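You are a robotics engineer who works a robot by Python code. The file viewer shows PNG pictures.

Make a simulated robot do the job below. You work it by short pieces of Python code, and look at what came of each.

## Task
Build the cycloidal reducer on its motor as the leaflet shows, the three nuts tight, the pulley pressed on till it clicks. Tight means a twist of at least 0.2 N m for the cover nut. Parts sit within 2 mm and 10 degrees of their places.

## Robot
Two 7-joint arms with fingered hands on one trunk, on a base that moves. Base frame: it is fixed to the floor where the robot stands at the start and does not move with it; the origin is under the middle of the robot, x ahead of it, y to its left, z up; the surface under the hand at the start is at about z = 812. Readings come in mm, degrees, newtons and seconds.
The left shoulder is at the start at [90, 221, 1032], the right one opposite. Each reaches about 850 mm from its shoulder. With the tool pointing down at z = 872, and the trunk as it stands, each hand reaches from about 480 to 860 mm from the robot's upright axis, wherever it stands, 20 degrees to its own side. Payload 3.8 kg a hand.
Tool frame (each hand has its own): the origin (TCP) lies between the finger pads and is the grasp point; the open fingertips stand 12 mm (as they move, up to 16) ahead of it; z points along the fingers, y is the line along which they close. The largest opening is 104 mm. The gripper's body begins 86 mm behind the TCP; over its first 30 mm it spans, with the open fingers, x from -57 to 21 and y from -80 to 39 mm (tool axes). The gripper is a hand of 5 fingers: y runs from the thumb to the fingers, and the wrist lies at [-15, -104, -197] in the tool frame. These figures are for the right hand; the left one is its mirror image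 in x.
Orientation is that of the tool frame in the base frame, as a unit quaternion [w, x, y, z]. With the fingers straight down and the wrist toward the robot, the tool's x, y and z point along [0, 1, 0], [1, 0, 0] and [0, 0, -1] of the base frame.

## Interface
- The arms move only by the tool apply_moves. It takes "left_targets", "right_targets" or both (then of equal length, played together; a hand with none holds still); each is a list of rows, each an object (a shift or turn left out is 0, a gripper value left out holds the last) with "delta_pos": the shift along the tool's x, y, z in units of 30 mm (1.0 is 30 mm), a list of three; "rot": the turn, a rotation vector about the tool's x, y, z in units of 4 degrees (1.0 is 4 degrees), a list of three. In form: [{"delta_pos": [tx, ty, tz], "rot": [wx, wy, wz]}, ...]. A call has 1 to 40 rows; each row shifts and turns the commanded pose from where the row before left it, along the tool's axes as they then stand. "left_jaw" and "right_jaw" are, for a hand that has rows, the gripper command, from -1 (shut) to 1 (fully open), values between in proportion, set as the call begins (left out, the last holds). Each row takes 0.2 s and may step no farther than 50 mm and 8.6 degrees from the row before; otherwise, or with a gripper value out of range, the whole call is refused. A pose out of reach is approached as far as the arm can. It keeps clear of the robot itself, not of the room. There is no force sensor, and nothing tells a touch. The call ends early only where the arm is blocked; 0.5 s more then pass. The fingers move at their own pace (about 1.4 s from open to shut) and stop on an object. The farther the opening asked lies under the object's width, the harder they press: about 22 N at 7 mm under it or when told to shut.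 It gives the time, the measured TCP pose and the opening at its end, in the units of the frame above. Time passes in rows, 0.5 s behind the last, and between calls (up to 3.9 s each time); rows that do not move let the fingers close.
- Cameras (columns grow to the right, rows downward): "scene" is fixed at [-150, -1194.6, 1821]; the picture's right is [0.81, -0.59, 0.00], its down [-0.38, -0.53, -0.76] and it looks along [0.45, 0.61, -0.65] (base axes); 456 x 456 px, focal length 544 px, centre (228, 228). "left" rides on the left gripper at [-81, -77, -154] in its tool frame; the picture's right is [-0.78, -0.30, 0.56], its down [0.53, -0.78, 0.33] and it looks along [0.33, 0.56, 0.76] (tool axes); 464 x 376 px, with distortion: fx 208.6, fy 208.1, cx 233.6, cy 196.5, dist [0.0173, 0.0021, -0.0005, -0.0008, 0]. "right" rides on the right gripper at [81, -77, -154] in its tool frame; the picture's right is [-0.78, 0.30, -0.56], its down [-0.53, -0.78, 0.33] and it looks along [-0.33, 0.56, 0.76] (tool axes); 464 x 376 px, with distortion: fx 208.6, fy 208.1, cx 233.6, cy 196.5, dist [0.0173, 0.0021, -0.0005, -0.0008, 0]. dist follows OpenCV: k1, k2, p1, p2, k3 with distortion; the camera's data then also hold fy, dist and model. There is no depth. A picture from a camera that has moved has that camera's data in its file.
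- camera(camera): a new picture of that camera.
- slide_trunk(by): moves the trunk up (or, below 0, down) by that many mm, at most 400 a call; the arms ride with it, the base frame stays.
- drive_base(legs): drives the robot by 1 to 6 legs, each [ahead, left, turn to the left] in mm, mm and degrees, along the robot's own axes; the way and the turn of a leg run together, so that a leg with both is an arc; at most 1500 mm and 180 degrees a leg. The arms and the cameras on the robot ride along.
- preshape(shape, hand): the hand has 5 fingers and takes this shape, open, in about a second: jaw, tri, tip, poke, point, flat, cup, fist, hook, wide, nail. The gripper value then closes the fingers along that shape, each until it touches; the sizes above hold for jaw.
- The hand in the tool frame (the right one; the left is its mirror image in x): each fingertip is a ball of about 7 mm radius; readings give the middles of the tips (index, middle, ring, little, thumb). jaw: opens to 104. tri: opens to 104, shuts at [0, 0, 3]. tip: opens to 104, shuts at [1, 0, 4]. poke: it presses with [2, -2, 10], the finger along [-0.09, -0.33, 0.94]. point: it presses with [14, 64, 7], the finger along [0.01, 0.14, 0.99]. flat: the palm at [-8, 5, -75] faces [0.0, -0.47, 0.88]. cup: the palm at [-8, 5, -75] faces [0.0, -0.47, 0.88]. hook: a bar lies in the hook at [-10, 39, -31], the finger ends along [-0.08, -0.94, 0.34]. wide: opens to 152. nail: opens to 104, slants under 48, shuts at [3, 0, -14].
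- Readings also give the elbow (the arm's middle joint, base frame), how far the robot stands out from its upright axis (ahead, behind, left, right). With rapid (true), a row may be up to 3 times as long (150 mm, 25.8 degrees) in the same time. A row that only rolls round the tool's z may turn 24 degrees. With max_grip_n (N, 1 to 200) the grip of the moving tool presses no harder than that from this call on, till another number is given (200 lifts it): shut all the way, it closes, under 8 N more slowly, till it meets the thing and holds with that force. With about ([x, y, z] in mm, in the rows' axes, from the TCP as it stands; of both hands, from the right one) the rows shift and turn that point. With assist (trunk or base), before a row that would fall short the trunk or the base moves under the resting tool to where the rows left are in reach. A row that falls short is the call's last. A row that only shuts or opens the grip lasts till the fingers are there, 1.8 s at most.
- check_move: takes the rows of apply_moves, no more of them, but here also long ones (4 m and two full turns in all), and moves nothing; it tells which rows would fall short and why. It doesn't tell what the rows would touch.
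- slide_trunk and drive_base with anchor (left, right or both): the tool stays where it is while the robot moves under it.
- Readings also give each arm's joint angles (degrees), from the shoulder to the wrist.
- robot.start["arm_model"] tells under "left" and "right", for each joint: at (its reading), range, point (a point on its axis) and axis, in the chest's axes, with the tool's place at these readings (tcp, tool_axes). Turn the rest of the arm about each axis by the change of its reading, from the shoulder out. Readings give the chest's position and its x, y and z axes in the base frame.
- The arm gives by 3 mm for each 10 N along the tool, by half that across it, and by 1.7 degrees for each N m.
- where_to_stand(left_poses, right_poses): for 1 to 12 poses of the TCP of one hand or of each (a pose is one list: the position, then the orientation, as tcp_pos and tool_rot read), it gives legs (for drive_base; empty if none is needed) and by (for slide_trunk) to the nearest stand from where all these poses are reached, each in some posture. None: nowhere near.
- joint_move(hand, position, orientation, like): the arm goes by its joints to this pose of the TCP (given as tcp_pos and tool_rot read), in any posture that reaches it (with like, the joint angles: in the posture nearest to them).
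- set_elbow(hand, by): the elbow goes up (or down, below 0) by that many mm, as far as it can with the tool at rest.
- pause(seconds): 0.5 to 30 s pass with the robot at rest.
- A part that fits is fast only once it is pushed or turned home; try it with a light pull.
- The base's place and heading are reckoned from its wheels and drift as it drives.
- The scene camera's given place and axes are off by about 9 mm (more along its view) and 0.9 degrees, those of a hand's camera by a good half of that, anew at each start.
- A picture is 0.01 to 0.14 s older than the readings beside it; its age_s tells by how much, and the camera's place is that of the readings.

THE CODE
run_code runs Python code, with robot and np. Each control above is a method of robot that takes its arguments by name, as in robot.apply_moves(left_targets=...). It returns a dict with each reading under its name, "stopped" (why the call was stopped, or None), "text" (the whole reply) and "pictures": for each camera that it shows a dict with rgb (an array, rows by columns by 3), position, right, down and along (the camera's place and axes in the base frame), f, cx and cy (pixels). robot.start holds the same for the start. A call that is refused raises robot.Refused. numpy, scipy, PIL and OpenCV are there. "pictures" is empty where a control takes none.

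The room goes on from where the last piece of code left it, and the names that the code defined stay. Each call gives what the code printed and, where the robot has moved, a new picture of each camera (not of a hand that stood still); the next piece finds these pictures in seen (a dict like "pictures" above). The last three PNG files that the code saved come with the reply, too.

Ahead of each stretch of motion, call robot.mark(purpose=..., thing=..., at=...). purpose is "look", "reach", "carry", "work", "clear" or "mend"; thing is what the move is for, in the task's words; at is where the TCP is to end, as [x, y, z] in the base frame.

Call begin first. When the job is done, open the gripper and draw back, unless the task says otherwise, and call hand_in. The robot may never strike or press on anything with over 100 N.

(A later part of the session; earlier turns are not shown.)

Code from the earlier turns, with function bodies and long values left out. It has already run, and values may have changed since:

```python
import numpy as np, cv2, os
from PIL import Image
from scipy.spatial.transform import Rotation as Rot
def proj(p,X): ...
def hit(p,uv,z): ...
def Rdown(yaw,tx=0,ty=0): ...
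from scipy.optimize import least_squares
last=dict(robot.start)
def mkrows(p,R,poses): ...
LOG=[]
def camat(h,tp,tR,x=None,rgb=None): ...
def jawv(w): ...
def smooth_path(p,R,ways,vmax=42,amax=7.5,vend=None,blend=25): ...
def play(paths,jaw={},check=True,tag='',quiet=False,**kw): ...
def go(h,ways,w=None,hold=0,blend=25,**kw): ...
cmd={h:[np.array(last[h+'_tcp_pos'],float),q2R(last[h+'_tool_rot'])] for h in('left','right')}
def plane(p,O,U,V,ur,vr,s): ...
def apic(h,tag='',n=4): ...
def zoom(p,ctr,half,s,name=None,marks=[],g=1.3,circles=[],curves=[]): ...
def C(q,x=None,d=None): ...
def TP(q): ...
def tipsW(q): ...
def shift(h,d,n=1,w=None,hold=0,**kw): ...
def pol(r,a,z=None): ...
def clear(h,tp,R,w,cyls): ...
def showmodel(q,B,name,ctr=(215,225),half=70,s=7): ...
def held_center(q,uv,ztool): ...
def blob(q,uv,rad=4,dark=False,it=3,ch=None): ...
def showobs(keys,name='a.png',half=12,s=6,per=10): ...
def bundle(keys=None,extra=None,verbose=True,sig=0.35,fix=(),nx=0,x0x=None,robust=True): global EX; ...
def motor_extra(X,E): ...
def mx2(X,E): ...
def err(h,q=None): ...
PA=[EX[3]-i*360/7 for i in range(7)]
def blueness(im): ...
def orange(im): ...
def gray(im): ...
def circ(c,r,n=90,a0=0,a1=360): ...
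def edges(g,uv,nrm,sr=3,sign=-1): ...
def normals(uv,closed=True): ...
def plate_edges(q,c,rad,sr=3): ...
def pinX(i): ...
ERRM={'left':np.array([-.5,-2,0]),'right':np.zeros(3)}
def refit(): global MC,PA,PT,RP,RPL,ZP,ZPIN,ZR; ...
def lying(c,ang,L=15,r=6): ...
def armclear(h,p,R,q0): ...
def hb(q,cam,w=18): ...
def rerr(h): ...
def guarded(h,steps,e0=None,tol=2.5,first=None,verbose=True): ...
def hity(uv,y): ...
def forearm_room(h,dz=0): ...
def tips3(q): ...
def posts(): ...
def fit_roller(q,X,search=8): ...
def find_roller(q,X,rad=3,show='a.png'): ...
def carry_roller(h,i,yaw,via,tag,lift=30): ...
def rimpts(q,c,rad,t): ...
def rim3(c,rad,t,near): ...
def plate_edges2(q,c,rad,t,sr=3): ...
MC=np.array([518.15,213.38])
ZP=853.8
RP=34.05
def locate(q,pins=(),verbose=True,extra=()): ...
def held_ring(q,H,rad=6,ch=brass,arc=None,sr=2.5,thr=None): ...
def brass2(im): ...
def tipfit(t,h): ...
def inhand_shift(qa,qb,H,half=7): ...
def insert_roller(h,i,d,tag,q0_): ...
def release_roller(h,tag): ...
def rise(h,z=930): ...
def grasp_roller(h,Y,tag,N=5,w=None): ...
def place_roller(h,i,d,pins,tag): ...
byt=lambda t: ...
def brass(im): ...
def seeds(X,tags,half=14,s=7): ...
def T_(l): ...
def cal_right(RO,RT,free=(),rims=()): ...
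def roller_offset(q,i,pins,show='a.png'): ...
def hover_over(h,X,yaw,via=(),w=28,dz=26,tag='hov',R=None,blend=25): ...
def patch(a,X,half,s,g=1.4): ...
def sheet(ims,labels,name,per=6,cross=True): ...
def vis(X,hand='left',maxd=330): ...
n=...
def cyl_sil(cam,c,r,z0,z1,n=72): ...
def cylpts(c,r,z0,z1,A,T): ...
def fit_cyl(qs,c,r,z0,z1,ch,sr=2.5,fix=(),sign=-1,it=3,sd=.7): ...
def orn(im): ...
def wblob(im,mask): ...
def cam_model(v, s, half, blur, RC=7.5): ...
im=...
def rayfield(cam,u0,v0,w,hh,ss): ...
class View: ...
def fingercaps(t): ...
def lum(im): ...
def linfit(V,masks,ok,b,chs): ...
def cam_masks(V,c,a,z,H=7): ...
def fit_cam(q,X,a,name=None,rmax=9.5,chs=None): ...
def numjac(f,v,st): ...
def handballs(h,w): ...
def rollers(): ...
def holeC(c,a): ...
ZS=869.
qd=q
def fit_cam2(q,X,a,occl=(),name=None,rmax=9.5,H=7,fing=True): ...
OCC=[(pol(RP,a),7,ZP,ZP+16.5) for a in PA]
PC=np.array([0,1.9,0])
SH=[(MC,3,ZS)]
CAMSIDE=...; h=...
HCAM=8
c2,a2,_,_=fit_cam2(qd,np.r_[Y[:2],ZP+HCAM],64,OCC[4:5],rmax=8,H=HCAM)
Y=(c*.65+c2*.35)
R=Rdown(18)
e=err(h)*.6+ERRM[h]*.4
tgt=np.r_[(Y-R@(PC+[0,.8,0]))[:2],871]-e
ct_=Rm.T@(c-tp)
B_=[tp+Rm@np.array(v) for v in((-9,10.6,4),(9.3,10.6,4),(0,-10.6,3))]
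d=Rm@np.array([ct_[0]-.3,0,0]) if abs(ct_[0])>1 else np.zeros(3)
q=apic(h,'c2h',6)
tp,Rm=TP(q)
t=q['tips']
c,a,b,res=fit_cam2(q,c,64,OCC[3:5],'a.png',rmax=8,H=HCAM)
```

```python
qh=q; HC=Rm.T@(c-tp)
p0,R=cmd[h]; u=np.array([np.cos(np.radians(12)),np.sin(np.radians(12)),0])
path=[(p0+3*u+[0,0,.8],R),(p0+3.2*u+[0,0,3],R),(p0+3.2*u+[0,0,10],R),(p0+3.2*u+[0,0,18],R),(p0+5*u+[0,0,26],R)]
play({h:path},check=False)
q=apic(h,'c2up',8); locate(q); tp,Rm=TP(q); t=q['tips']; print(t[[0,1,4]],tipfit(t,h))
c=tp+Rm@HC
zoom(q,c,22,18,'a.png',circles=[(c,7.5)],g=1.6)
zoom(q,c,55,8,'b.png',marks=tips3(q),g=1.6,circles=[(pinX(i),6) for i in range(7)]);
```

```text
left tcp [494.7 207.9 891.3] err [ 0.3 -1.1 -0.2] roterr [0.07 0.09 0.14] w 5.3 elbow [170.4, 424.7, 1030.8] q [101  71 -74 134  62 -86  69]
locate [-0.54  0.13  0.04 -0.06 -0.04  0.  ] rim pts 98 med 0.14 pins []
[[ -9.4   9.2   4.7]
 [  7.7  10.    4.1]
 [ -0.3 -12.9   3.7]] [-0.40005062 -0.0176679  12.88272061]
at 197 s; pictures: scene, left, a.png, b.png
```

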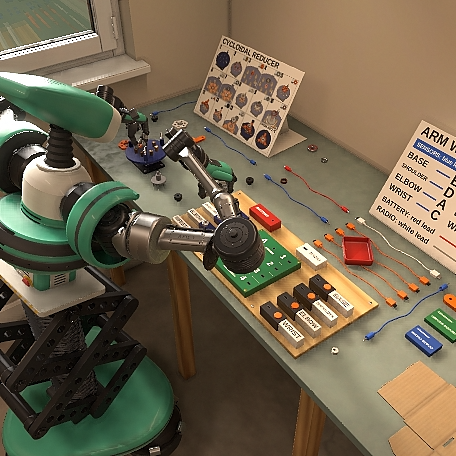

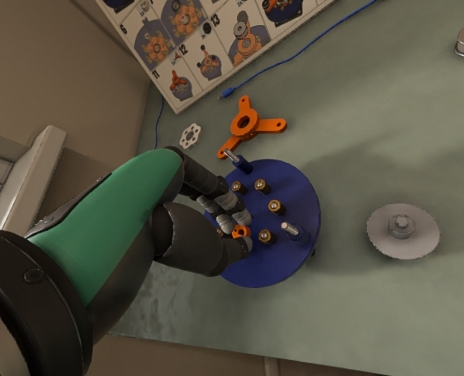

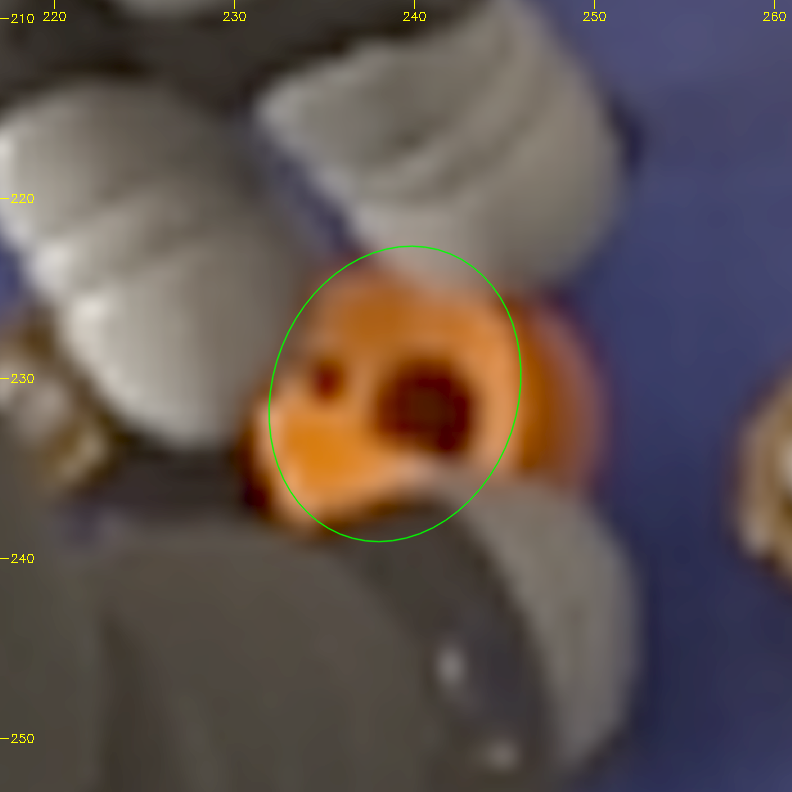

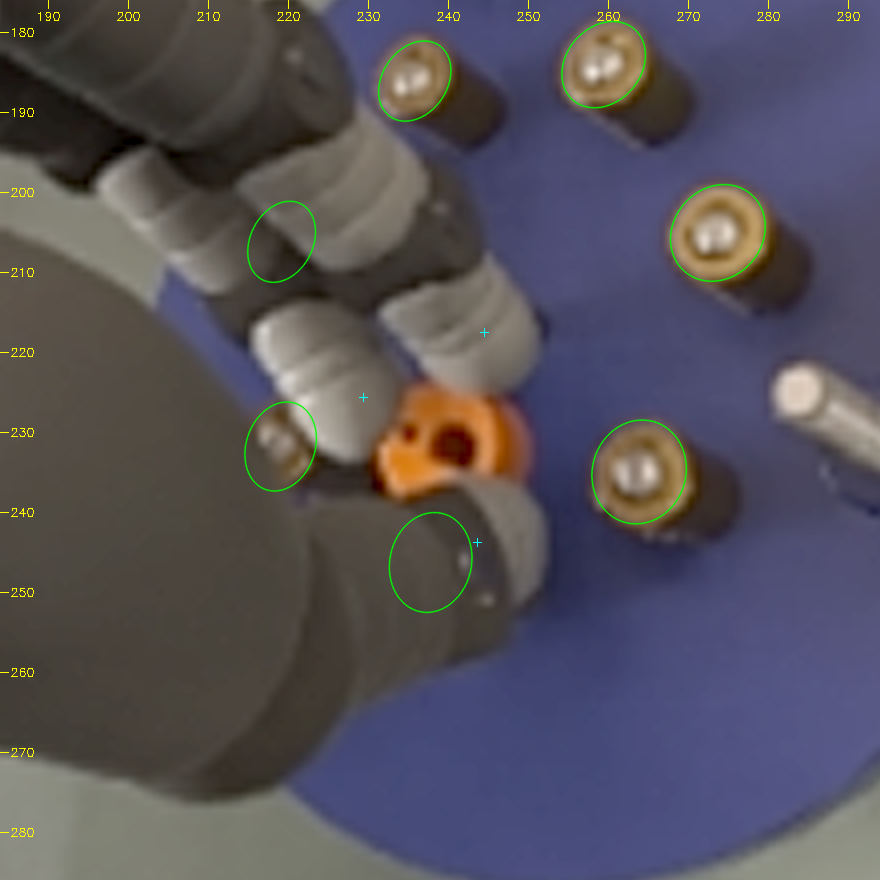

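```python
def fit_holes(q,c,a,name=None,H=8):
    """only the D-hole and the marker, inside the top face"""
    V=View(q,c,12); v=np.r_[c[:2],a]; b=.55 if q['hand']=='left' else .95; cs=[V.im[...,0],lum(V.im)]
    for it in range(2):
        X,Yy=V.on(c[2]); l=np.array([np.cos(np.radians(v[2])),np.sin(np.radians(v[2]))]); hc=v[:2]-2*l; mc=v[:2]+4.65*l
        ok=V.down((np.hypot(X-hc[0],Yy-hc[1])<4.2)|((np.hypot(X-mc[0],Yy-mc[1])<2.2)&(np.hypot(X-v[0],Yy-v[1])<6)),.2)>.5
        def f(v):
            m=cam_masks(V,v[:2],v[2],c[2],H); return linfit(V,[m[1],m[2],m[4],m[5]],ok,b,cs)
        r=least_squares(f,v,x_scale=[1,1,15],jac=lambda v:numjac(f,v,[.1,.1,1.5]),loss='soft_l1',f_scale=8,max_nfev=25); v=r.x
    c=np.r_[v[:2],c[2]]; l=np.r_[l,0]; l[:2]=np.cos(np.radians(v[2])),np.sin(np.radians(v[2])); fl=np.array([-l[1],l[0],0])*CAMSIDE
    if name: zoom(q,c,22,18,name,circles=[(c,7.5),(c-2*l,3.15),(c+4.65*l,1.25)],curves=[np.array([c-2*l+2.1*fl+k*l for k in(-2.3,2.3)])],g=1.5)
    return c,v[2],np.sqrt(np.mean(r.fun**2))
for tg in('c2hov','c2g','c2g2','c2h'):
    print(tg,fit_holes(byt(tg),np.r_[(489.3,207.9) if tg=='c2h' else (491.7,207.5),ZP+8],63))
c,a,res=fit_holes(q,tp+Rm@HC,63,'a.png'); HC=Rm.T@(c-tp); HH=Rm.T@(holeC(c,a)-tp); print(c,a,res,HC.round(2),HH.round(2))
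yaw2=18-(a+90.7); R2=Rdown(yaw2); print(yaw2)
print([round(float(clear(h,np.r_[MC,892],Rdown(y),6,posts())),1) for y in range(18,-140,-15)])
t_=np.r_[MC,ZS+6+8]-R2@HH-ERRM[h]
ways=[(np.r_[MC-ERRM[h][:2],896],Rdown(-10)),(np.r_[t_[:2],896],Rdown(-70)),(np.r_[t_[:2],896],Rdown(yaw2+10)),(t_,R2)]
path=smooth_path(*cmd[h],ways,blend=5); print(len(path))
print(robot.check_move(left_targets=mkrows(*cmd[h],path))['text'])
```

```text
c2hov (array([491.74046144, 207.3537629 , 861.8       ]), np.float64(64.31358551168985), np.float64(8.48804447428446))
c2g (array([491.72819549, 207.36915934, 861.8       ]), np.float64(62.1712126669512), np.float64(7.173019261192876))
c2g2 (array([491.74110895, 207.45719001, 861.8       ]), np.float64(65.47883015577835), np.float64(7.406380853268933))
c2h (array([489.06959935, 208.07688036, 861.8       ]), np.float64(59.628398990269375), np.float64(7.3006758444068565))
[494.01170925 208.66267196 886.40420882] 60.98724874165138 16.295499456275877 [0.71 0.36 5.1 ] [-0.65 -1.11  5.1 ]
-133.6872487416514
[21.9, 23.6, 22.5, 24.2, 24.1, 26.5, 28.1, 23.7, 21.9, 23.6, 22.5]
22
every row is in reach
left fingertips at the last pose, as now bent (base frame): [[505.0, 212.0, 884.0], [517.0, 199.0, 885.0], [540.0, 199.0, 949.0], [549.0, 192.0, 955.0], [527.0, 222.0, 886.0]]
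at 197 s; pictures: scene, a.png
```

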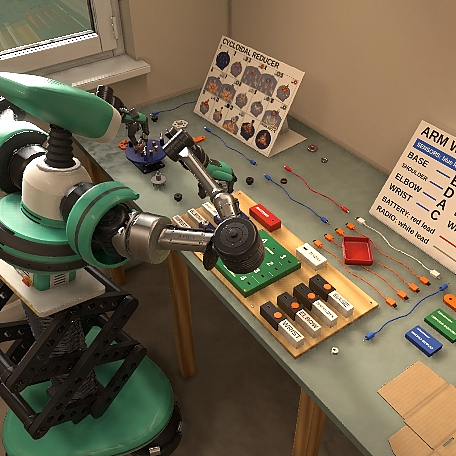

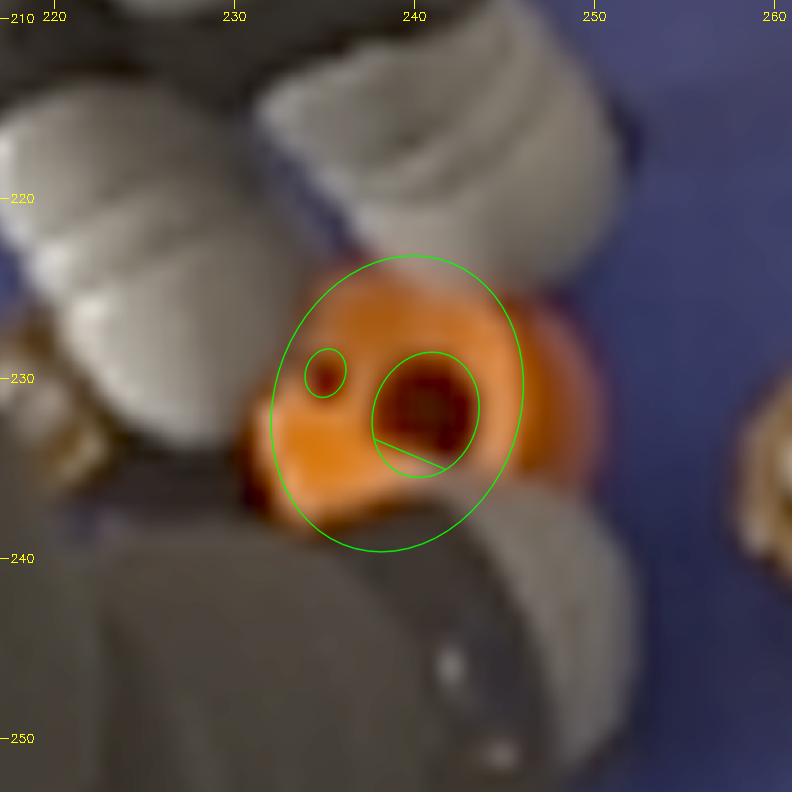

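```python
c,a,res=fit_holes(q,tp+Rm@np.r_[HC[:2],4.4]+[0,0,0],63); c=c
HC=Rm.T@(c-tp); HH=Rm.T@(holeC(c,a)-tp); print(HC.round(2),HH.round(2))
yaw2=-135.7; R2=Rdown(yaw2); t_=np.r_[MC,ZS+5+8]-R2@HH-ERRM[h]
ways=[(np.r_[MC-ERRM[h][:2],896],Rdown(-10)),(np.r_[t_[:2],896],Rdown(-70)),(np.r_[t_[:2],895],Rdown(yaw2+10)),(t_,R2)]
robot.mark(purpose='carry',thing='orange cam',at=[float(v) for v in t_-[0,0,12]])
go(h,ways,hold=2,blend=5)
q=apic(h,'c2p',8); locate(q); tp,Rm=TP(q); t=q['tips']; print(t[[0,1,4]],tipfit(t,h))
c,a,res=fit_holes(q,tp+Rm@HC,-91,'a.png'); print(c.round(2),a,res,'in tool',(Rm.T@(holeC(c,a)-tp)).round(2),'hole-shaft',(holeC(c,a)-np.r_[MC,ZS+8]).round(2))
zoom(q,c,55,9,'b.png',g=1.6,circles=[(pinX(i),6) for i in range(7)]+[(np.r_[MC,ZS],3),(np.r_[MC,ZP],3)]);
```

```text
[0.33 0.03 4.4 ] [-1.03 -1.44  4.4 ]
left tcp [518.  209.9 886.4] err [-0.3 -2.7 -0. ] roterr [-0.04 -0.11 -0.1 ] w 0.0 elbow [289.4, 365.9, 1029.5] q [ 104   45  -78   77  123 -112 -104]
locate [-0.69  1.17 -0.27  0.08  0.06  0.  ] rim pts 91 med 0.12 pins []
[[-8.8  2.9  4. ]
 [ 8.8  4.   4.2]
 [ 0.2 -6.   2.8]] [0.03830911 2.83705416 8.83853326]
[519.45 214.3  882.33] -158.1080690510281 14.942308512393172 in tool [ 0.42 -4.94  4.41] hole-shaft [3.15 1.67 5.33]
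at 202 s; pictures: scene, left, a.png, b.png
```

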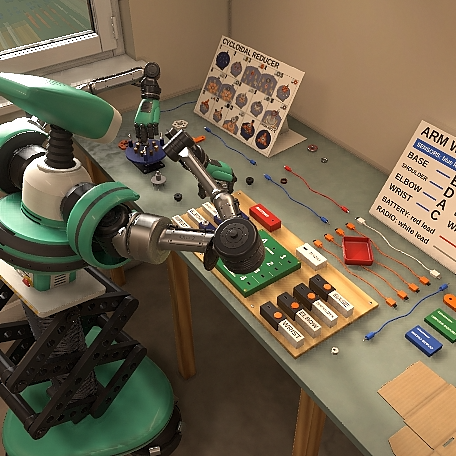

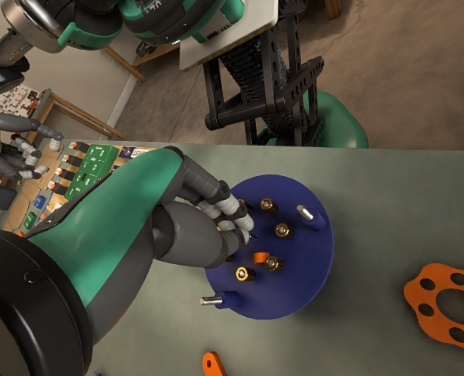

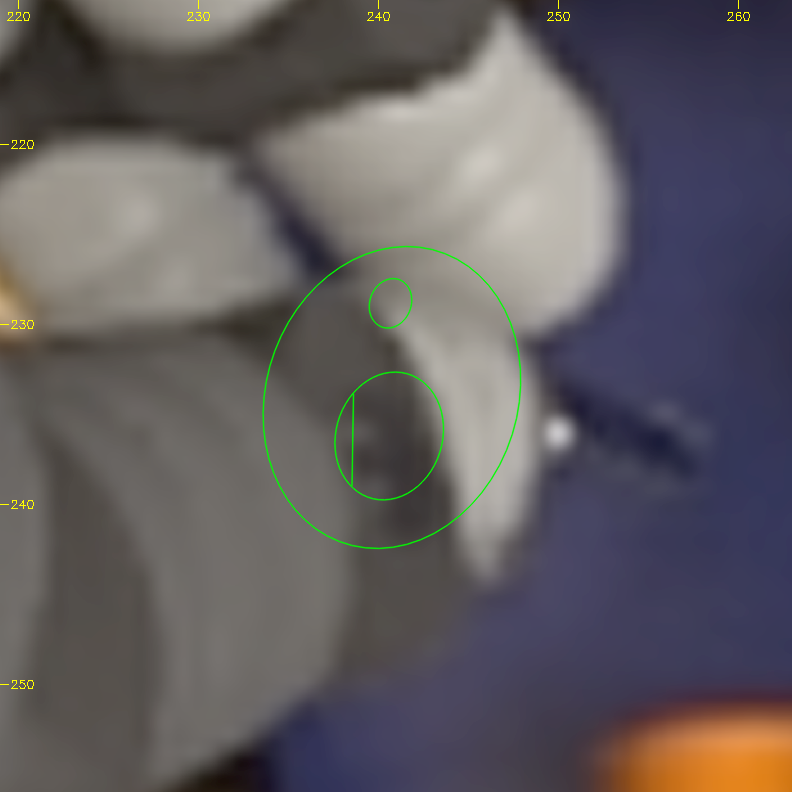

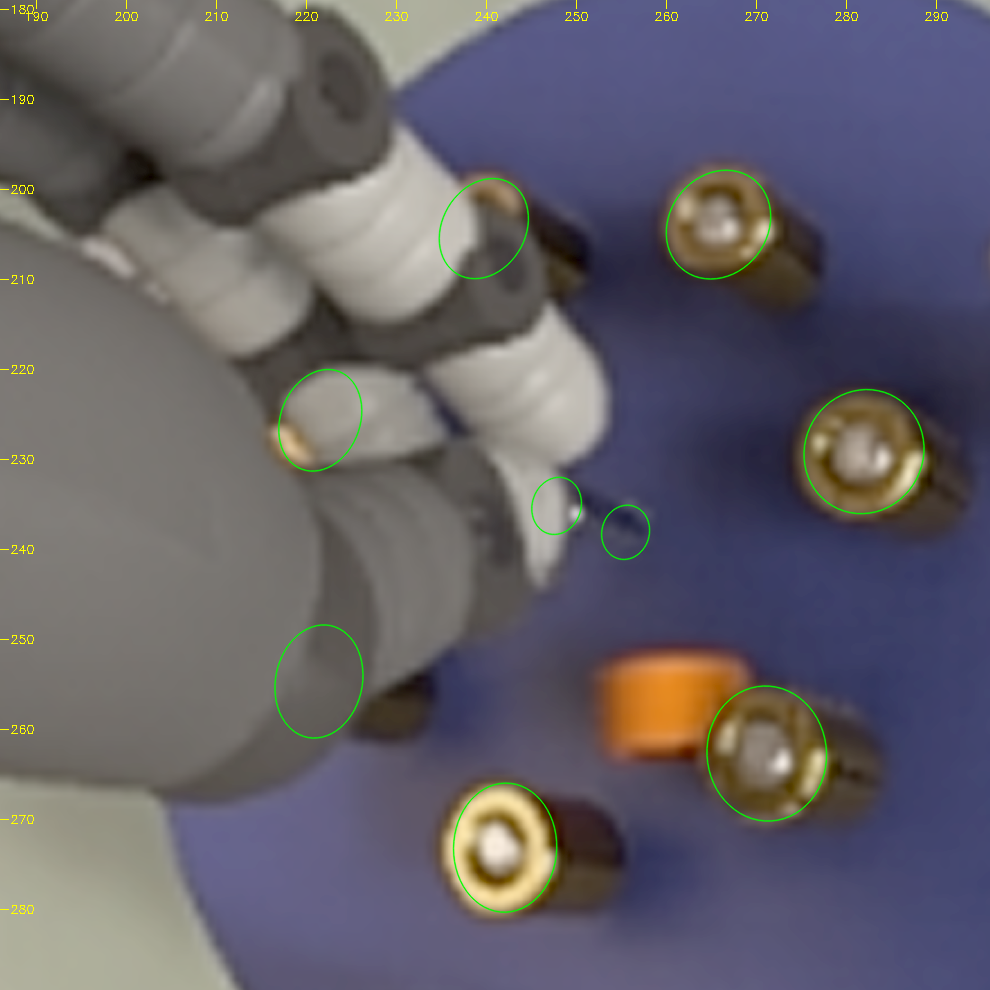

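```python
qd2=q
Xs=np.r_[MC,865]; L=[a for a in LOG if a['hand']=='left' and a['tag'] in('m1','m2','m3','m4','p1','p2','p4','p0','p1b','p4b','p0b','p2b','n1','e1','p1rel','p0rel')]
ims=[];lb=[]
for a in L[:15]:
    uv=proj(C(a),Xs)
    if not(20<uv[0]<444 and 20<uv[1]<356): continue
    ims.append(zoom(a,Xs,18,8,g=1.9,circles=[(np.r_[MC,ZP],3),(np.r_[MC,869],3)],marks=[np.r_[MC,877]])); lb.append('   '+a['tag'])
sheet(ims,lb,'a.png',per=5,cross=False)
zoom(qd2,(262,258),22,18,'b.png',g=1.5);
```

```text
at 202 s; pictures: a.png, b.png
```

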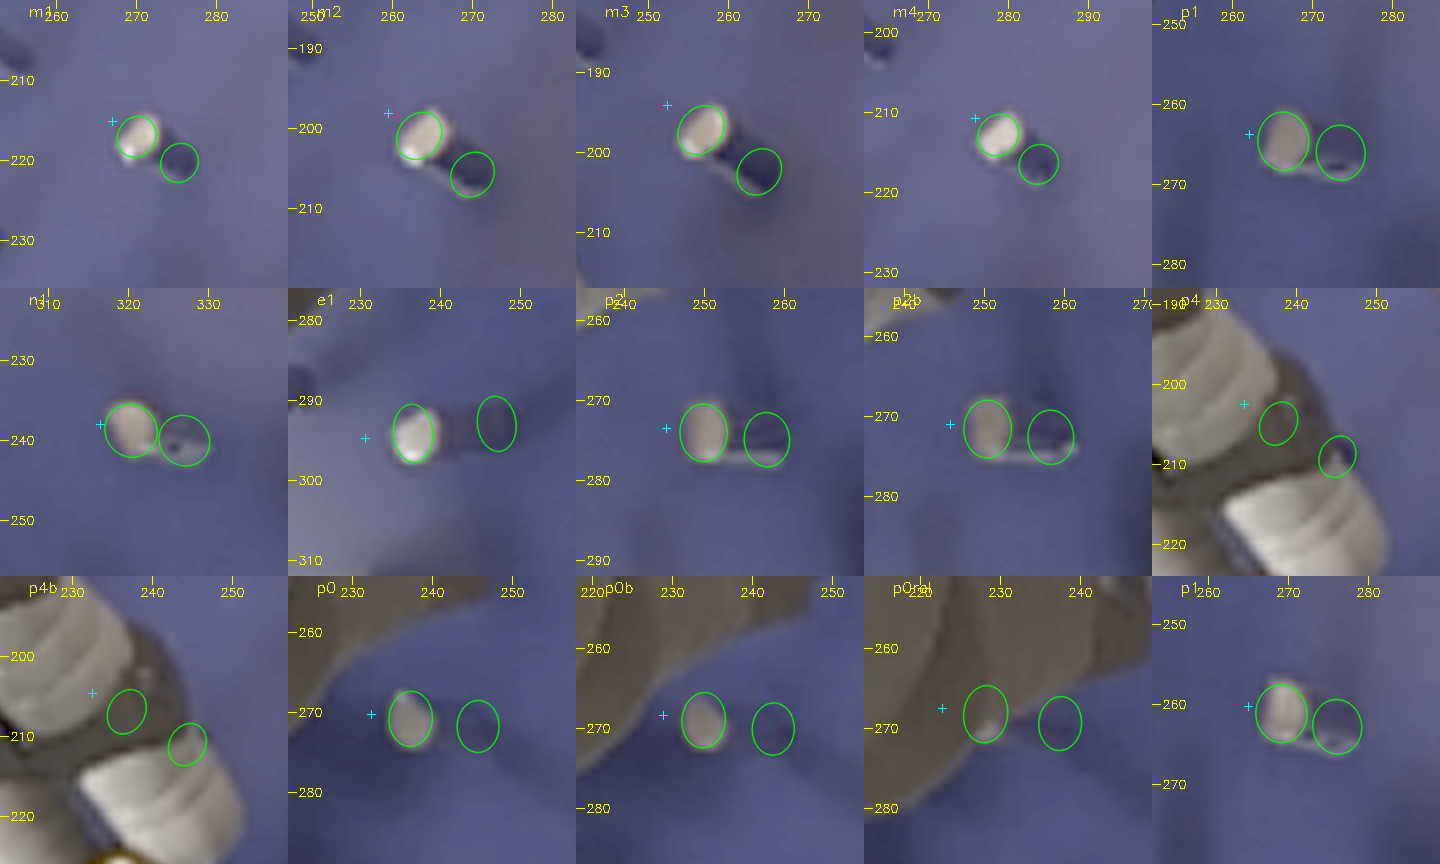

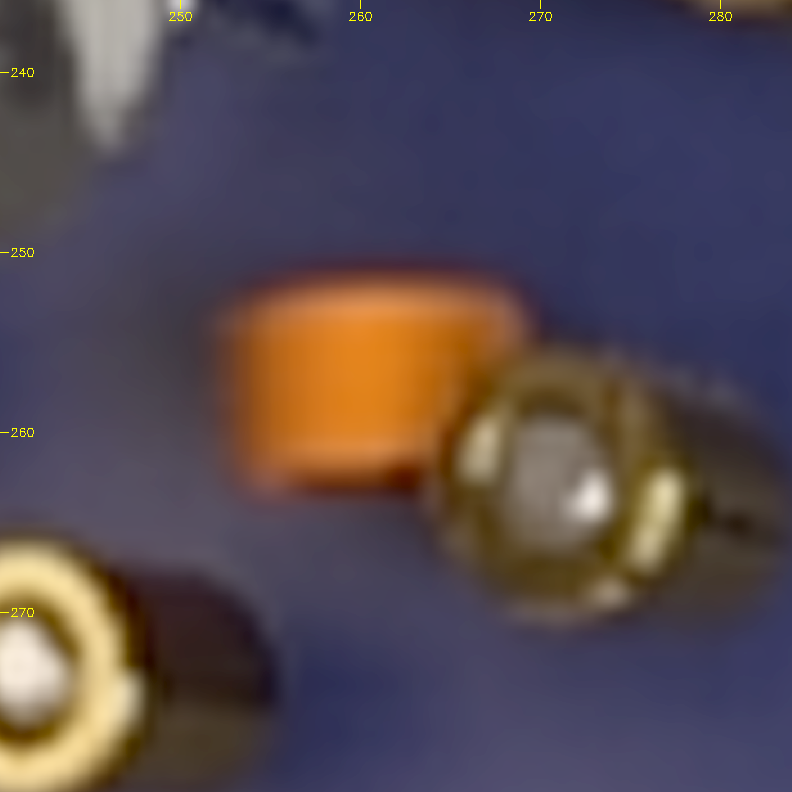

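```python
def sil_mask(V,pts):
    uv=proj(V.cam,pts); uv=(uv-[V.u0-.5,V.v0-.5])*V.ss-.5
    hull=cv2.convexHull((uv*16).astype(np.int32)); m=np.zeros(V.D.shape[:2],np.uint8); cv2.fillConvexPoly(m,hull,255,cv2.LINE_AA,4); return m/255.
def rimpts(c,az,H=8,r=7.5):
    n=np.array([np.cos(np.radians(az)),np.sin(np.radians(az)),0]); t=np.array([-n[1],n[0],0]); a=np.linspace(0,2*np.pi,48)
    ring=np.outer(np.cos(a),t)*r+np.outer(np.sin(a),[0,0,1])*r
    return [np.r_[c[:2],ZP+r]+ring+s*n*H/2 for s in(-1,1)]
def fit_rim(q,c,az,occl,H=8,freeH=False):
    V=View(q,np.r_[c[:2],ZP+7.5],13); occ=V.fingers()
    for c_,r_,z0,z1 in occl: occ|=V.down(V.cyl(c_,r_,z0,z1),.3)>.1
    g=np.sqrt(np.clip(V.im[...,0]-0.75*V.im[...,2]-5,0,None))
    f=lambda v:np.r_[linfit(V,[sil_mask(V,np.vstack(rimpts(v[:2],v[2],v[3])))],~occ,.8,[g]),(v[3]-H)*(.1 if freeH else 50)]
    r=least_squares(f,np.r_[c[:2],az,H],x_scale=[1,1,10,1],jac=lambda v:numjac(f,v,[.15,.15,1.5,.2]),loss='soft_l1',f_scale=1.5,max_nfev=30); return r.x
X=hit(C(qd2),(260.5,257.5),ZP+7.5); v=fit_rim(qd2,X,45,OCC[6:7],freeH=True); print(v.round(2)); v=fit_rim(qd2,X,45,OCC[6:7]); print(v.round(2),(v[:2]-MC).round(1),np.hypot(*(v[:2]-MC)))
zoom(qd2,(262,258),22,16,'b.png',g=1.5,curves=rimpts(v,v[2]))
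def planview(name,extra=[],circles=[],s=6,half=75):
    im=np.full((2*half*s,2*half*s,3),255,np.uint8); T=lambda p:(int((half-(p[1]-MC[1]))*s),int((half-(p[0]-MC[0]))*s))
    cv2.circle(im,T(MC),70*s,(200,200,255),1)
    for c_,r_,z in posts()+rollers()+SH: cv2.circle(im,T(c_),int(r_*s),(0,0,0),1)
    for cu in extra: cv2.polylines(im,[np.array([T(p) for p in cu])],True,(255,100,0),1)
    for c_,r_ in circles: cv2.circle(im,T(c_),int(r_*s),(0,150,0),1)
    Image.fromarray(im).save(name)
planview('a.png',rimpts(v,v[2])); RIM=v
```

```text
[533.2  229.35  26.23   7.69]
[533.19 229.47  24.61   7.99] [15.  16.1] 22.023529314943644
at 202 s; pictures: b.png, a.png
```

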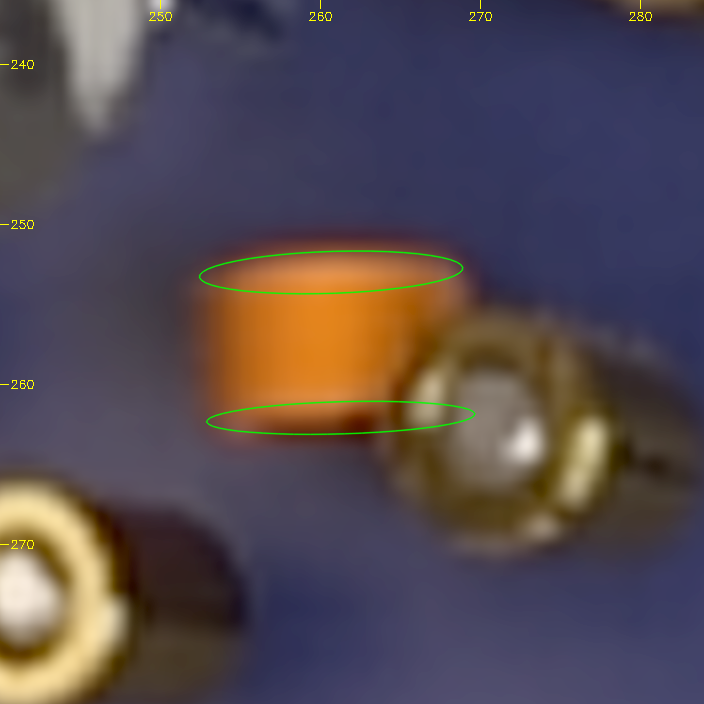

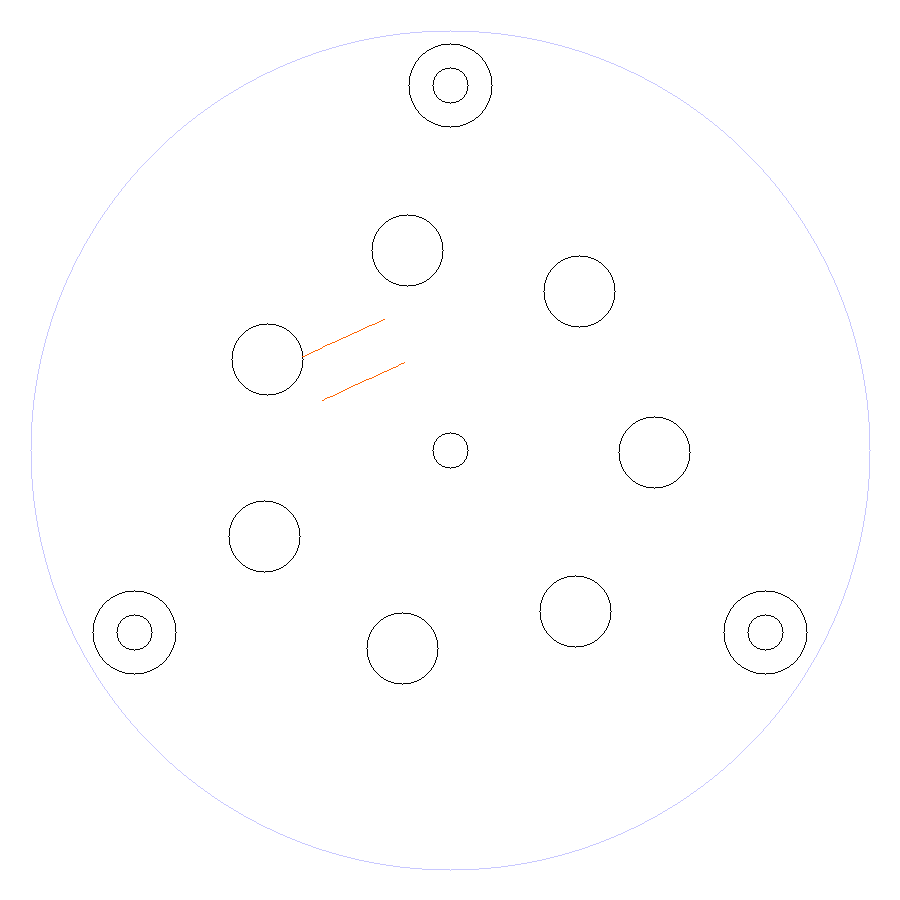

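```python
def tiltR(R,az,ang):
    """lean the tool so that its top goes toward azimuth az"""
    ax=np.array([-np.sin(np.radians(az)),np.cos(np.radians(az)),0]); return Rot.from_rotvec(np.radians(ang)*ax).as_matrix()@R
Cc=np.r_[RIM[:2],ZP+7.5]
Rl=tiltR(Rdown(-10),205,18); Pl=Cc+np.array([-14,14,32.])
cam_=camat('left',Pl,Rl); d=cam_['position']-Cc; print(proj(cam_,Cc),np.linalg.norm(d),np.degrees(np.arctan2(d[1],d[0])),np.degrees(np.arcsin(d[2]/np.linalg.norm(d))),clear(h,Pl,Rl,8,posts()),clear(h,Pl,Rl,8,rollers()))
robot.mark(purpose='mend',thing='orange cam',at=[float(v) for v in Pl])
r=go(h,[(np.r_[MC,897],Rdown(-115)),(np.r_[MC+[0,5],900],Rdown(-60)),(Pl,Rl)],w=12,hold=1,blend=8)
q=apic(h,'c3look',12); locate(q)
v=fit_rim(q,RIM,RIM[2],[]); print(v)
n=np.array([np.cos(np.radians(RIM[2])),np.sin(np.radians(RIM[2])),0]); Ur=np.array([n[1],-n[0],0])
im=plane(C(q),np.r_[v[:2],ZP+7.5]-4*n,Ur,np.array([0,0,-1.]),(-14,14),(-14,14),24); Image.fromarray((255*(im/255.)**(1/1.4)).astype(np.uint8)).save('a.png')
zoom(q,Cc,30,14,'b.png',g=1.5);
```

```text
[265.57347427 221.94293094] 211.5327077947235 -155.71954446469567 42.47822673896502 9.885408762556313 6.330703706939289
left tcp [519.1 242.5 893.4] err [-0.1 -1.   0.1] roterr [-0.06 -0.04  0.05] w 11.1 elbow [97.6, 438.6, 1034.4] q [100  86 -79 136  56 -55  37]
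Traceback (most recent call last):
  File "code129", line 9, in <module>
    q=apic(h,'c3look',12); locate(q)
                           ~~~~~~^^^
  File "code75", line 6, in locate
    i,e,n,near=plate_edges2(q,c,RPL,TPL,3 if it else 5); Xr=rim3(c,RPL,TPL,near)[i]
               ~~~~~~~~~~~~^^^^^^^^^^^^^^^^^^^^^^^^^^^^
  File "code74", line 10, in plate_edges2
    near=rimpts(q,c,rad,t); uv=proj(C(q),rim3(c,rad,t,near)); n=normals(uv)
  File "code128", line 5, in rimpts
    n=np.array([np.cos(np.radians(az)),np.sin(np.radians(az)),0]); t=np.array([-n[1],n[0],0]); a=np.linspace(0,2*np.pi,48)
ValueError: setting an array element with a sequence. The requested array has an inhomogeneous shape after 1 dimensions. The detected shape was (3,) + inhomogeneous part.
at 207 s; pictures: scene, left
```

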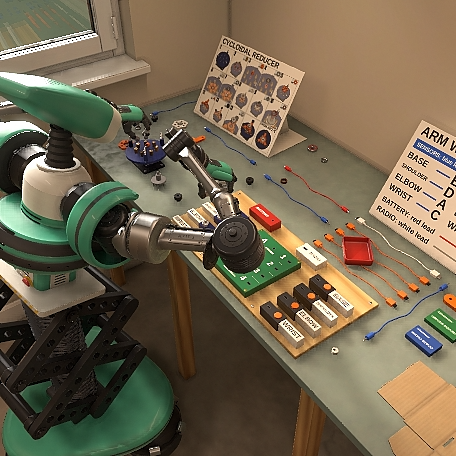

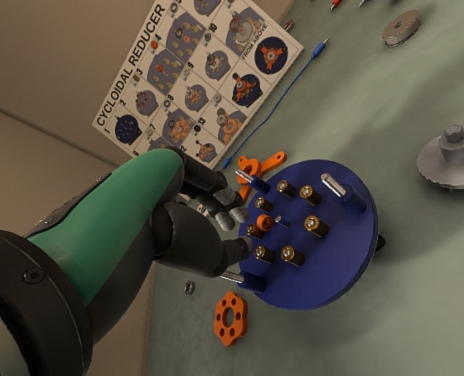

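```python
standpts=rimpts
def rimpts(q,c,rad,t):
    cam=C(q); X=circ(c,rad,160)
    return np.sum((X[:,:2]-c[:2])*(cam['position'][:2]-X[:,:2]),1)>0
q=byt('c3look'); locate(q)
n=np.array([np.cos(np.radians(RIM[2])),np.sin(np.radians(RIM[2])),0]); Ur=np.array([n[1],-n[0],0])
im=plane(C(q),np.r_[RIM[:2],ZP+7.5]-4*n,Ur,np.array([0,0,-1.]),(-14,14),(-14,14),24); Image.fromarray((255*(im/255.)**(1/1.4)).astype(np.uint8)).save('a.png')
zoom(q,Cc,22,18,'b.png',g=1.5,curves=standpts(RIM,RIM[2]));
```

```text
locate [ 0.01  0.11  0.5  -0.08  0.18 -0.  ] rim pts 85 med 0.17 pins []
at 207 s; pictures: a.png, b.png
```

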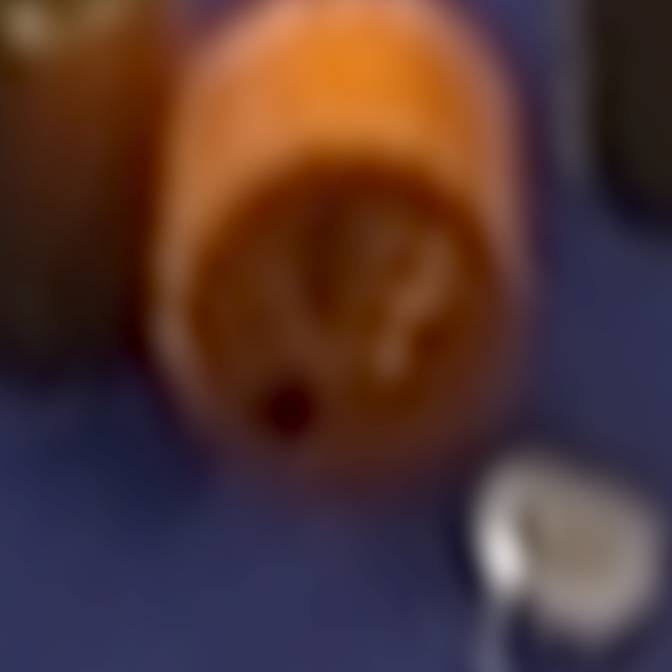

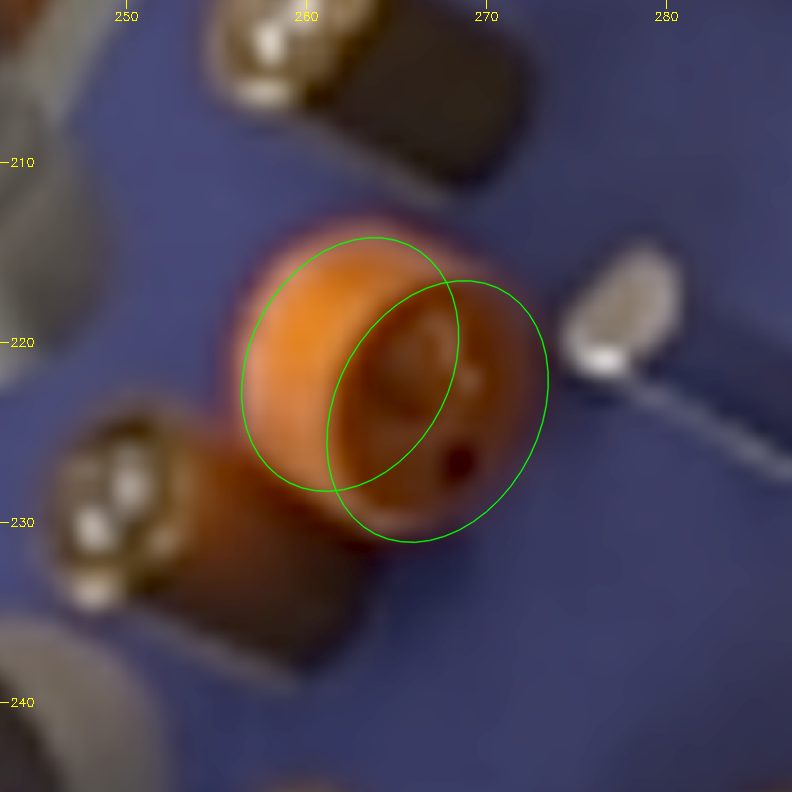

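```python
Cf=np.r_[RIM[:2],ZP+7.5]-4*n
V=View(q,Cf,10,4); t_=((Cf-V.o)@n)/(V.D@n); Pw=V.o+t_[...,None]*V.D; Xf=(Pw-Cf)@Ur; Yf=(Pw-Cf)[...,2]
g=lum(V.im)
def fm(v,sd):
    l=np.array([np.cos(np.radians(v[2])),np.sin(np.radians(v[2]))]); fl=np.array([-l[1],l[0]])*sd; hx,hy=v[:2]-2*l
    hole=V.st(np.minimum(3.15-np.hypot(Xf-hx,Yf-hy),2.1-((Xf-hx)*fl[0]+(Yf-hy)*fl[1]))); mk=V.st(1.25-np.hypot(Xf-v[0]-4.65*l[0],Yf-v[1]-4.65*l[1]))
    return [hole,hole*(Xf-hx)/3,hole*(Yf-hy)/3,mk,Xf/7,Yf/7]
ok=V.down(np.hypot(Xf-.6,Yf-.5)<5.9,.2)>.6
for sd in(1,-1):
    f=lambda v:np.r_[linfit(V,fm(v,sd),ok,.5,[g]),(v[:2]-[.6,.5])*8]
    r=least_squares(f,[.6,.5,235],x_scale=[1,1,15],jac=lambda v:numjac(f,v,[.1,.1,1.5]),max_nfev=30); print(sd,r.x.round(2),np.sqrt(np.mean(r.fun**2)).round(2))
cq=dict(C(q)); G=lum(q['rgb'].astype(float)); cq['rgb']=np.clip((G-12)*5,0,255).astype(np.uint8)
im=plane(cq,Cf,Ur,np.array([0,0,-1.]),(-10,10),(-10,10),30); Image.fromarray(im).save('a.png')
np.set_printoptions(linewidth=200); print(G[215:231,260:274].round().astype(int))
```

```text
1 [  0.77   0.35 231.49] 3.58
-1 [  0.41   0.8  238.16] 4.12
[[ 84  91  87  83  82  79  70  55  38  26  25  26  27  28]
 [115  99  89  85  84  80  77  71  59  46  35  26  26  25]
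 [117 107 100  96  90  77  50  36  32  32  32  30  26  24]
 [122 116 113 108  72  40  27  34  31  29  28  29  28  22]
 [124 121 118  88  41  26  32  49  48  30  27  28  28  22]
 [122 122 105  52  26  31  38  39  58  28  24  26  25  20]
 [121 118  79  33  24  32  37  38  54  32  24  26  26  18]
 [114 103  52  25  20  25  29  33  37  52  28  25  25  19]
 [115  95  44  26  19  19  23  29  33  36  25  25  23  18]
 [112  87  38  27  24  21  19  27  35  27  24  24  22  19]
 [103  82  37  28  31  33  32  36  31  24  24  24  20  21]
 [ 96  84  43  29  31  31  30  29  13  10  24  23  22  25]
 [ 90  88  53  29  28  27  27  24   7   7  24  23  27  28]
 [ 59  79  64  34  27  27  27  24  14  19  23  24  27  29]
 [ 21  42  65  52  31  28  26  26  23  23  24  25  27  31]
 [ 13  14  24  38  54  45  34  26  18  22  25  27  29  32]]
at 207 s; pictures: a.png
```

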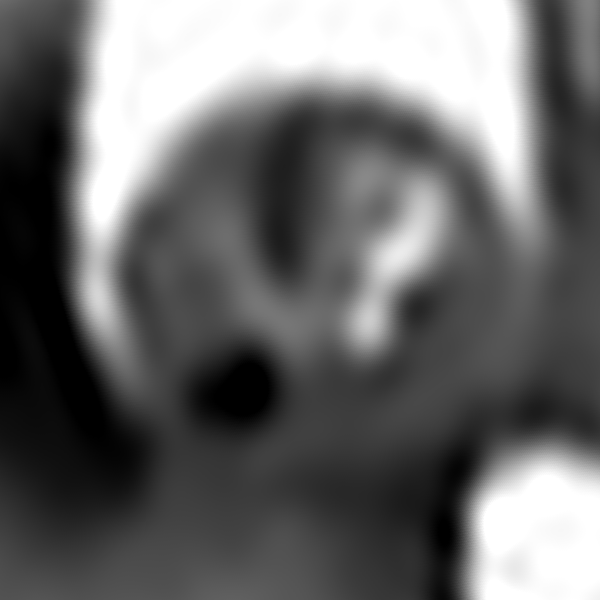

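```python
R=Rdown(-62); TH_=np.array([0,-31,3.])
B0=np.r_[MC+[1.3,12.3],ZP+15]; B1=B0+13*np.array([np.cos(np.radians(11)),np.sin(np.radians(11)),0])+[0,0,1]
for B_ in(B0,B1): print([round(float(clear(h,B_-R@TH_,R,47,c_)),1) for c_ in(posts(),rollers(),SH)])
t_=B0-R@TH_-ERRM[h]+[0,0,13]
robot.mark(purpose='mend',thing='orange cam',at=[float(v) for v in B1-R@TH_])
go(h,[(np.r_[(t_[:2]+cmd[h][0][:2])/2,908],tiltR(Rdown(-40),205,6)),(np.r_[t_[:2],900],R),(t_,R,10)],w=45,hold=1,blend=8)
q=apic(h,'c3a',6); locate(q); tp,Rm=TP(q); th=tp+Rm@q['tips'][4]; print(q['tips'][[0,1,4]],(th-B0).round(2))
zoom(q,Cc,50,9,'b.png',g=1.5,marks=tips3(q),curves=standpts(RIM,RIM[2]));
```

```text
[6.3, 7.0, 1.0]
[1.2, 1.2, 9.3]
left tcp [533.  200.3 884.2] err [-1.5  1.  -0.6] roterr [ 0.14 -0.08 -0.09] w 44.2 elbow [194.2, 419.7, 1029.7] q [103  66 -78 104 112 -69 -37]
locate [ 0.47 -0.43  0.52  0.01  0.01  0.  ] rim pts 116 med 0.1 pins []
[[ -9.4  30.    4.2]
 [  8.9  31.    4.5]
 [ -0.1 -31.    2.5]] [-0.44  1.45 13.46]
at 209 s; pictures: scene, left, b.png
```

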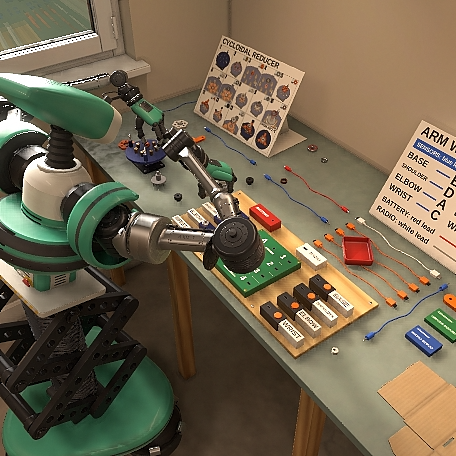

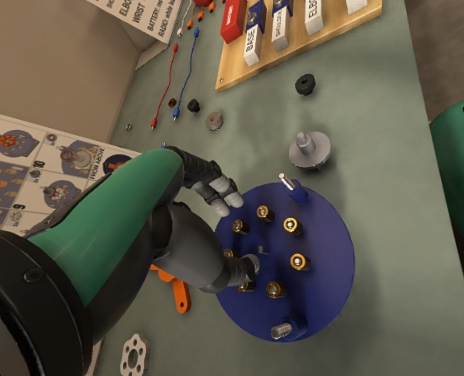

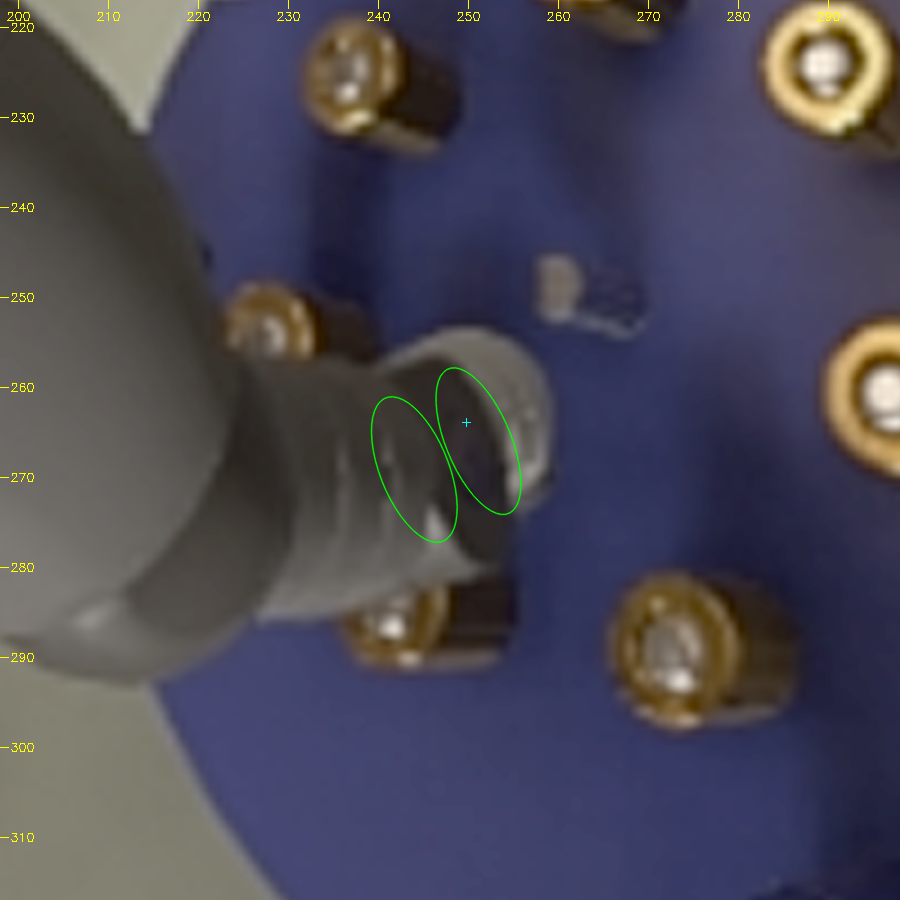

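```python
p0,R=cmd[h]; p1=p0+np.array([.1,-1.1,-13.3]); d=B1-B0
path=[(p0+[0,-.8,-5],R),(p0+[.1,-1.1,-10],R),(p1,R),(p1,R)]+[(p1+d*k,R) for k in(.25,.5,.75,1,1)]
p2=p1+d+[-1.5,0,0]
path+=smooth_path(p1+d,R,[(p2+[0,0,14],R,10),(np.r_[MC+[16,6],896],Rdown(-100))],blend=6)
r=play({h:path+[path[-1]]})
q=apic(h,'c3b',8); locate(q)
Xg=np.r_[MC+[25.4,21],ZP+8]
zoom(q,Xg,40,11,'b.png',g=1.5,circles=[(Xg,7.5)]);
```

```text
left tcp [533.5 218.7 895. ] err [-0.6 -0.7 -1. ] roterr [ 0.02  0.23 -0.21] w 44.2 elbow [250.8, 393.3, 1031.4] q [104  54 -77  83 124 -94 -76]
locate [ 0.11 -0.27  0.2   0.08  0.03  0.  ] rim pts 83 med 0.15 pins []
at 213 s; pictures: scene, left, b.png
```

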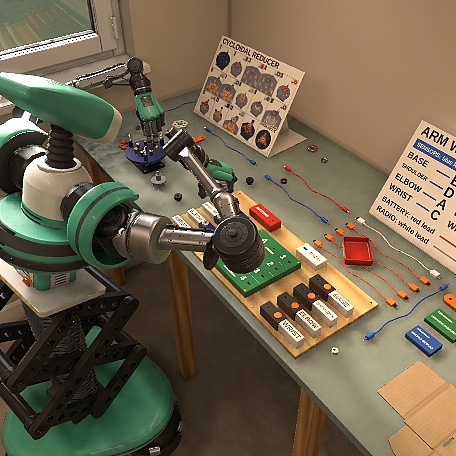

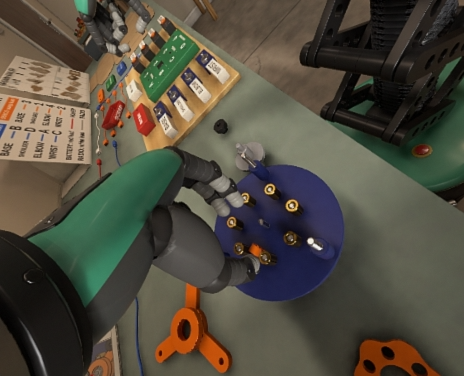

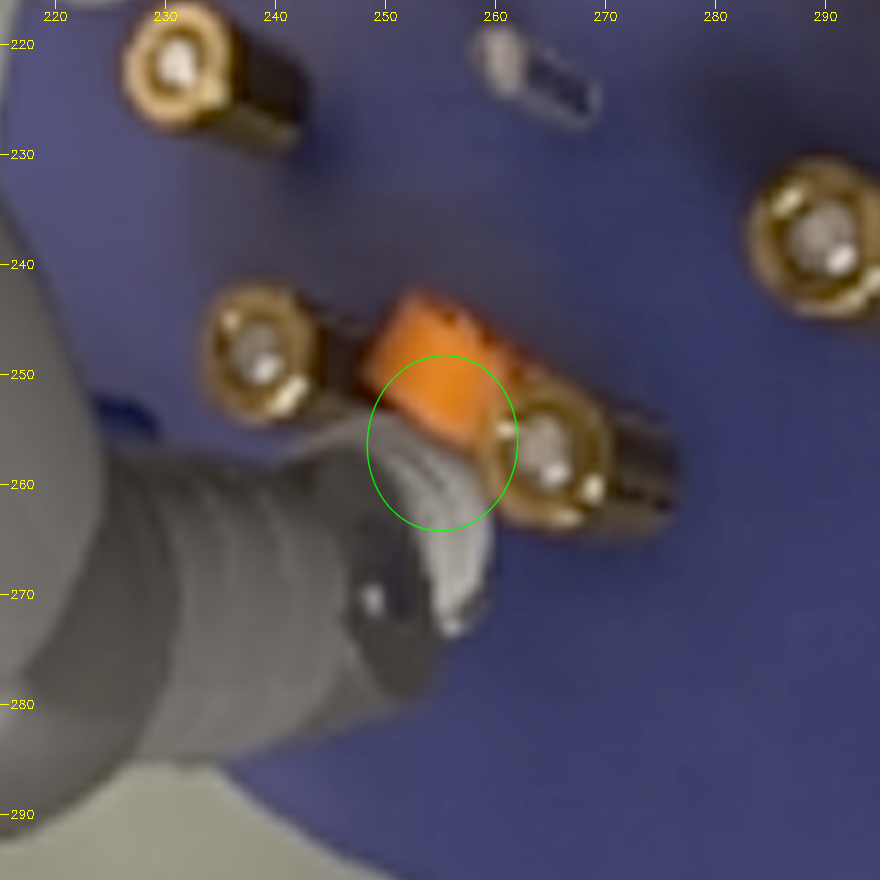

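```python
X=hit(C(q),(256.5,250.5),ZP+7.5)
def fit_rim(q,c,az,occl,H=8,freeH=False):
    V=View(q,np.r_[c[:2],ZP+7.5],13); occ=V.fingers()
    for c_,r_,z0,z1 in occl: occ|=V.down(V.cyl(c_,r_,z0,z1),.3)>.1
    g=np.sqrt(np.clip(V.im[...,0]-0.75*V.im[...,2]-5,0,None))
    f=lambda v:np.r_[linfit(V,[sil_mask(V,np.vstack(standpts(v[:2],v[2],v[3])))],~occ,.8,[g]),(v[3]-H)*(.1 if freeH else 50)]
    r=least_squares(f,np.r_[c[:2],az,H],x_scale=[1,1,10,1],jac=lambda v:numjac(f,v,[.15,.15,1.5,.2]),loss='soft_l1',f_scale=1.5,max_nfev=30); return r.x
v=fit_rim(q,X,25,[OCC[6],OCC[0]]); print(v.round(2),(v[:2]-MC).round(1))
zoom(q,X,22,18,'b.png',g=1.5,curves=standpts(v,v[2]))
planview('a.png',standpts(v,v[2])+standpts(RIM,RIM[2]),[(B0,7),(B1,7)])
```

```text
[539.34 230.59  19.1    8.  ] [21.2 17.2]
at 213 s; pictures: b.png, a.png
```

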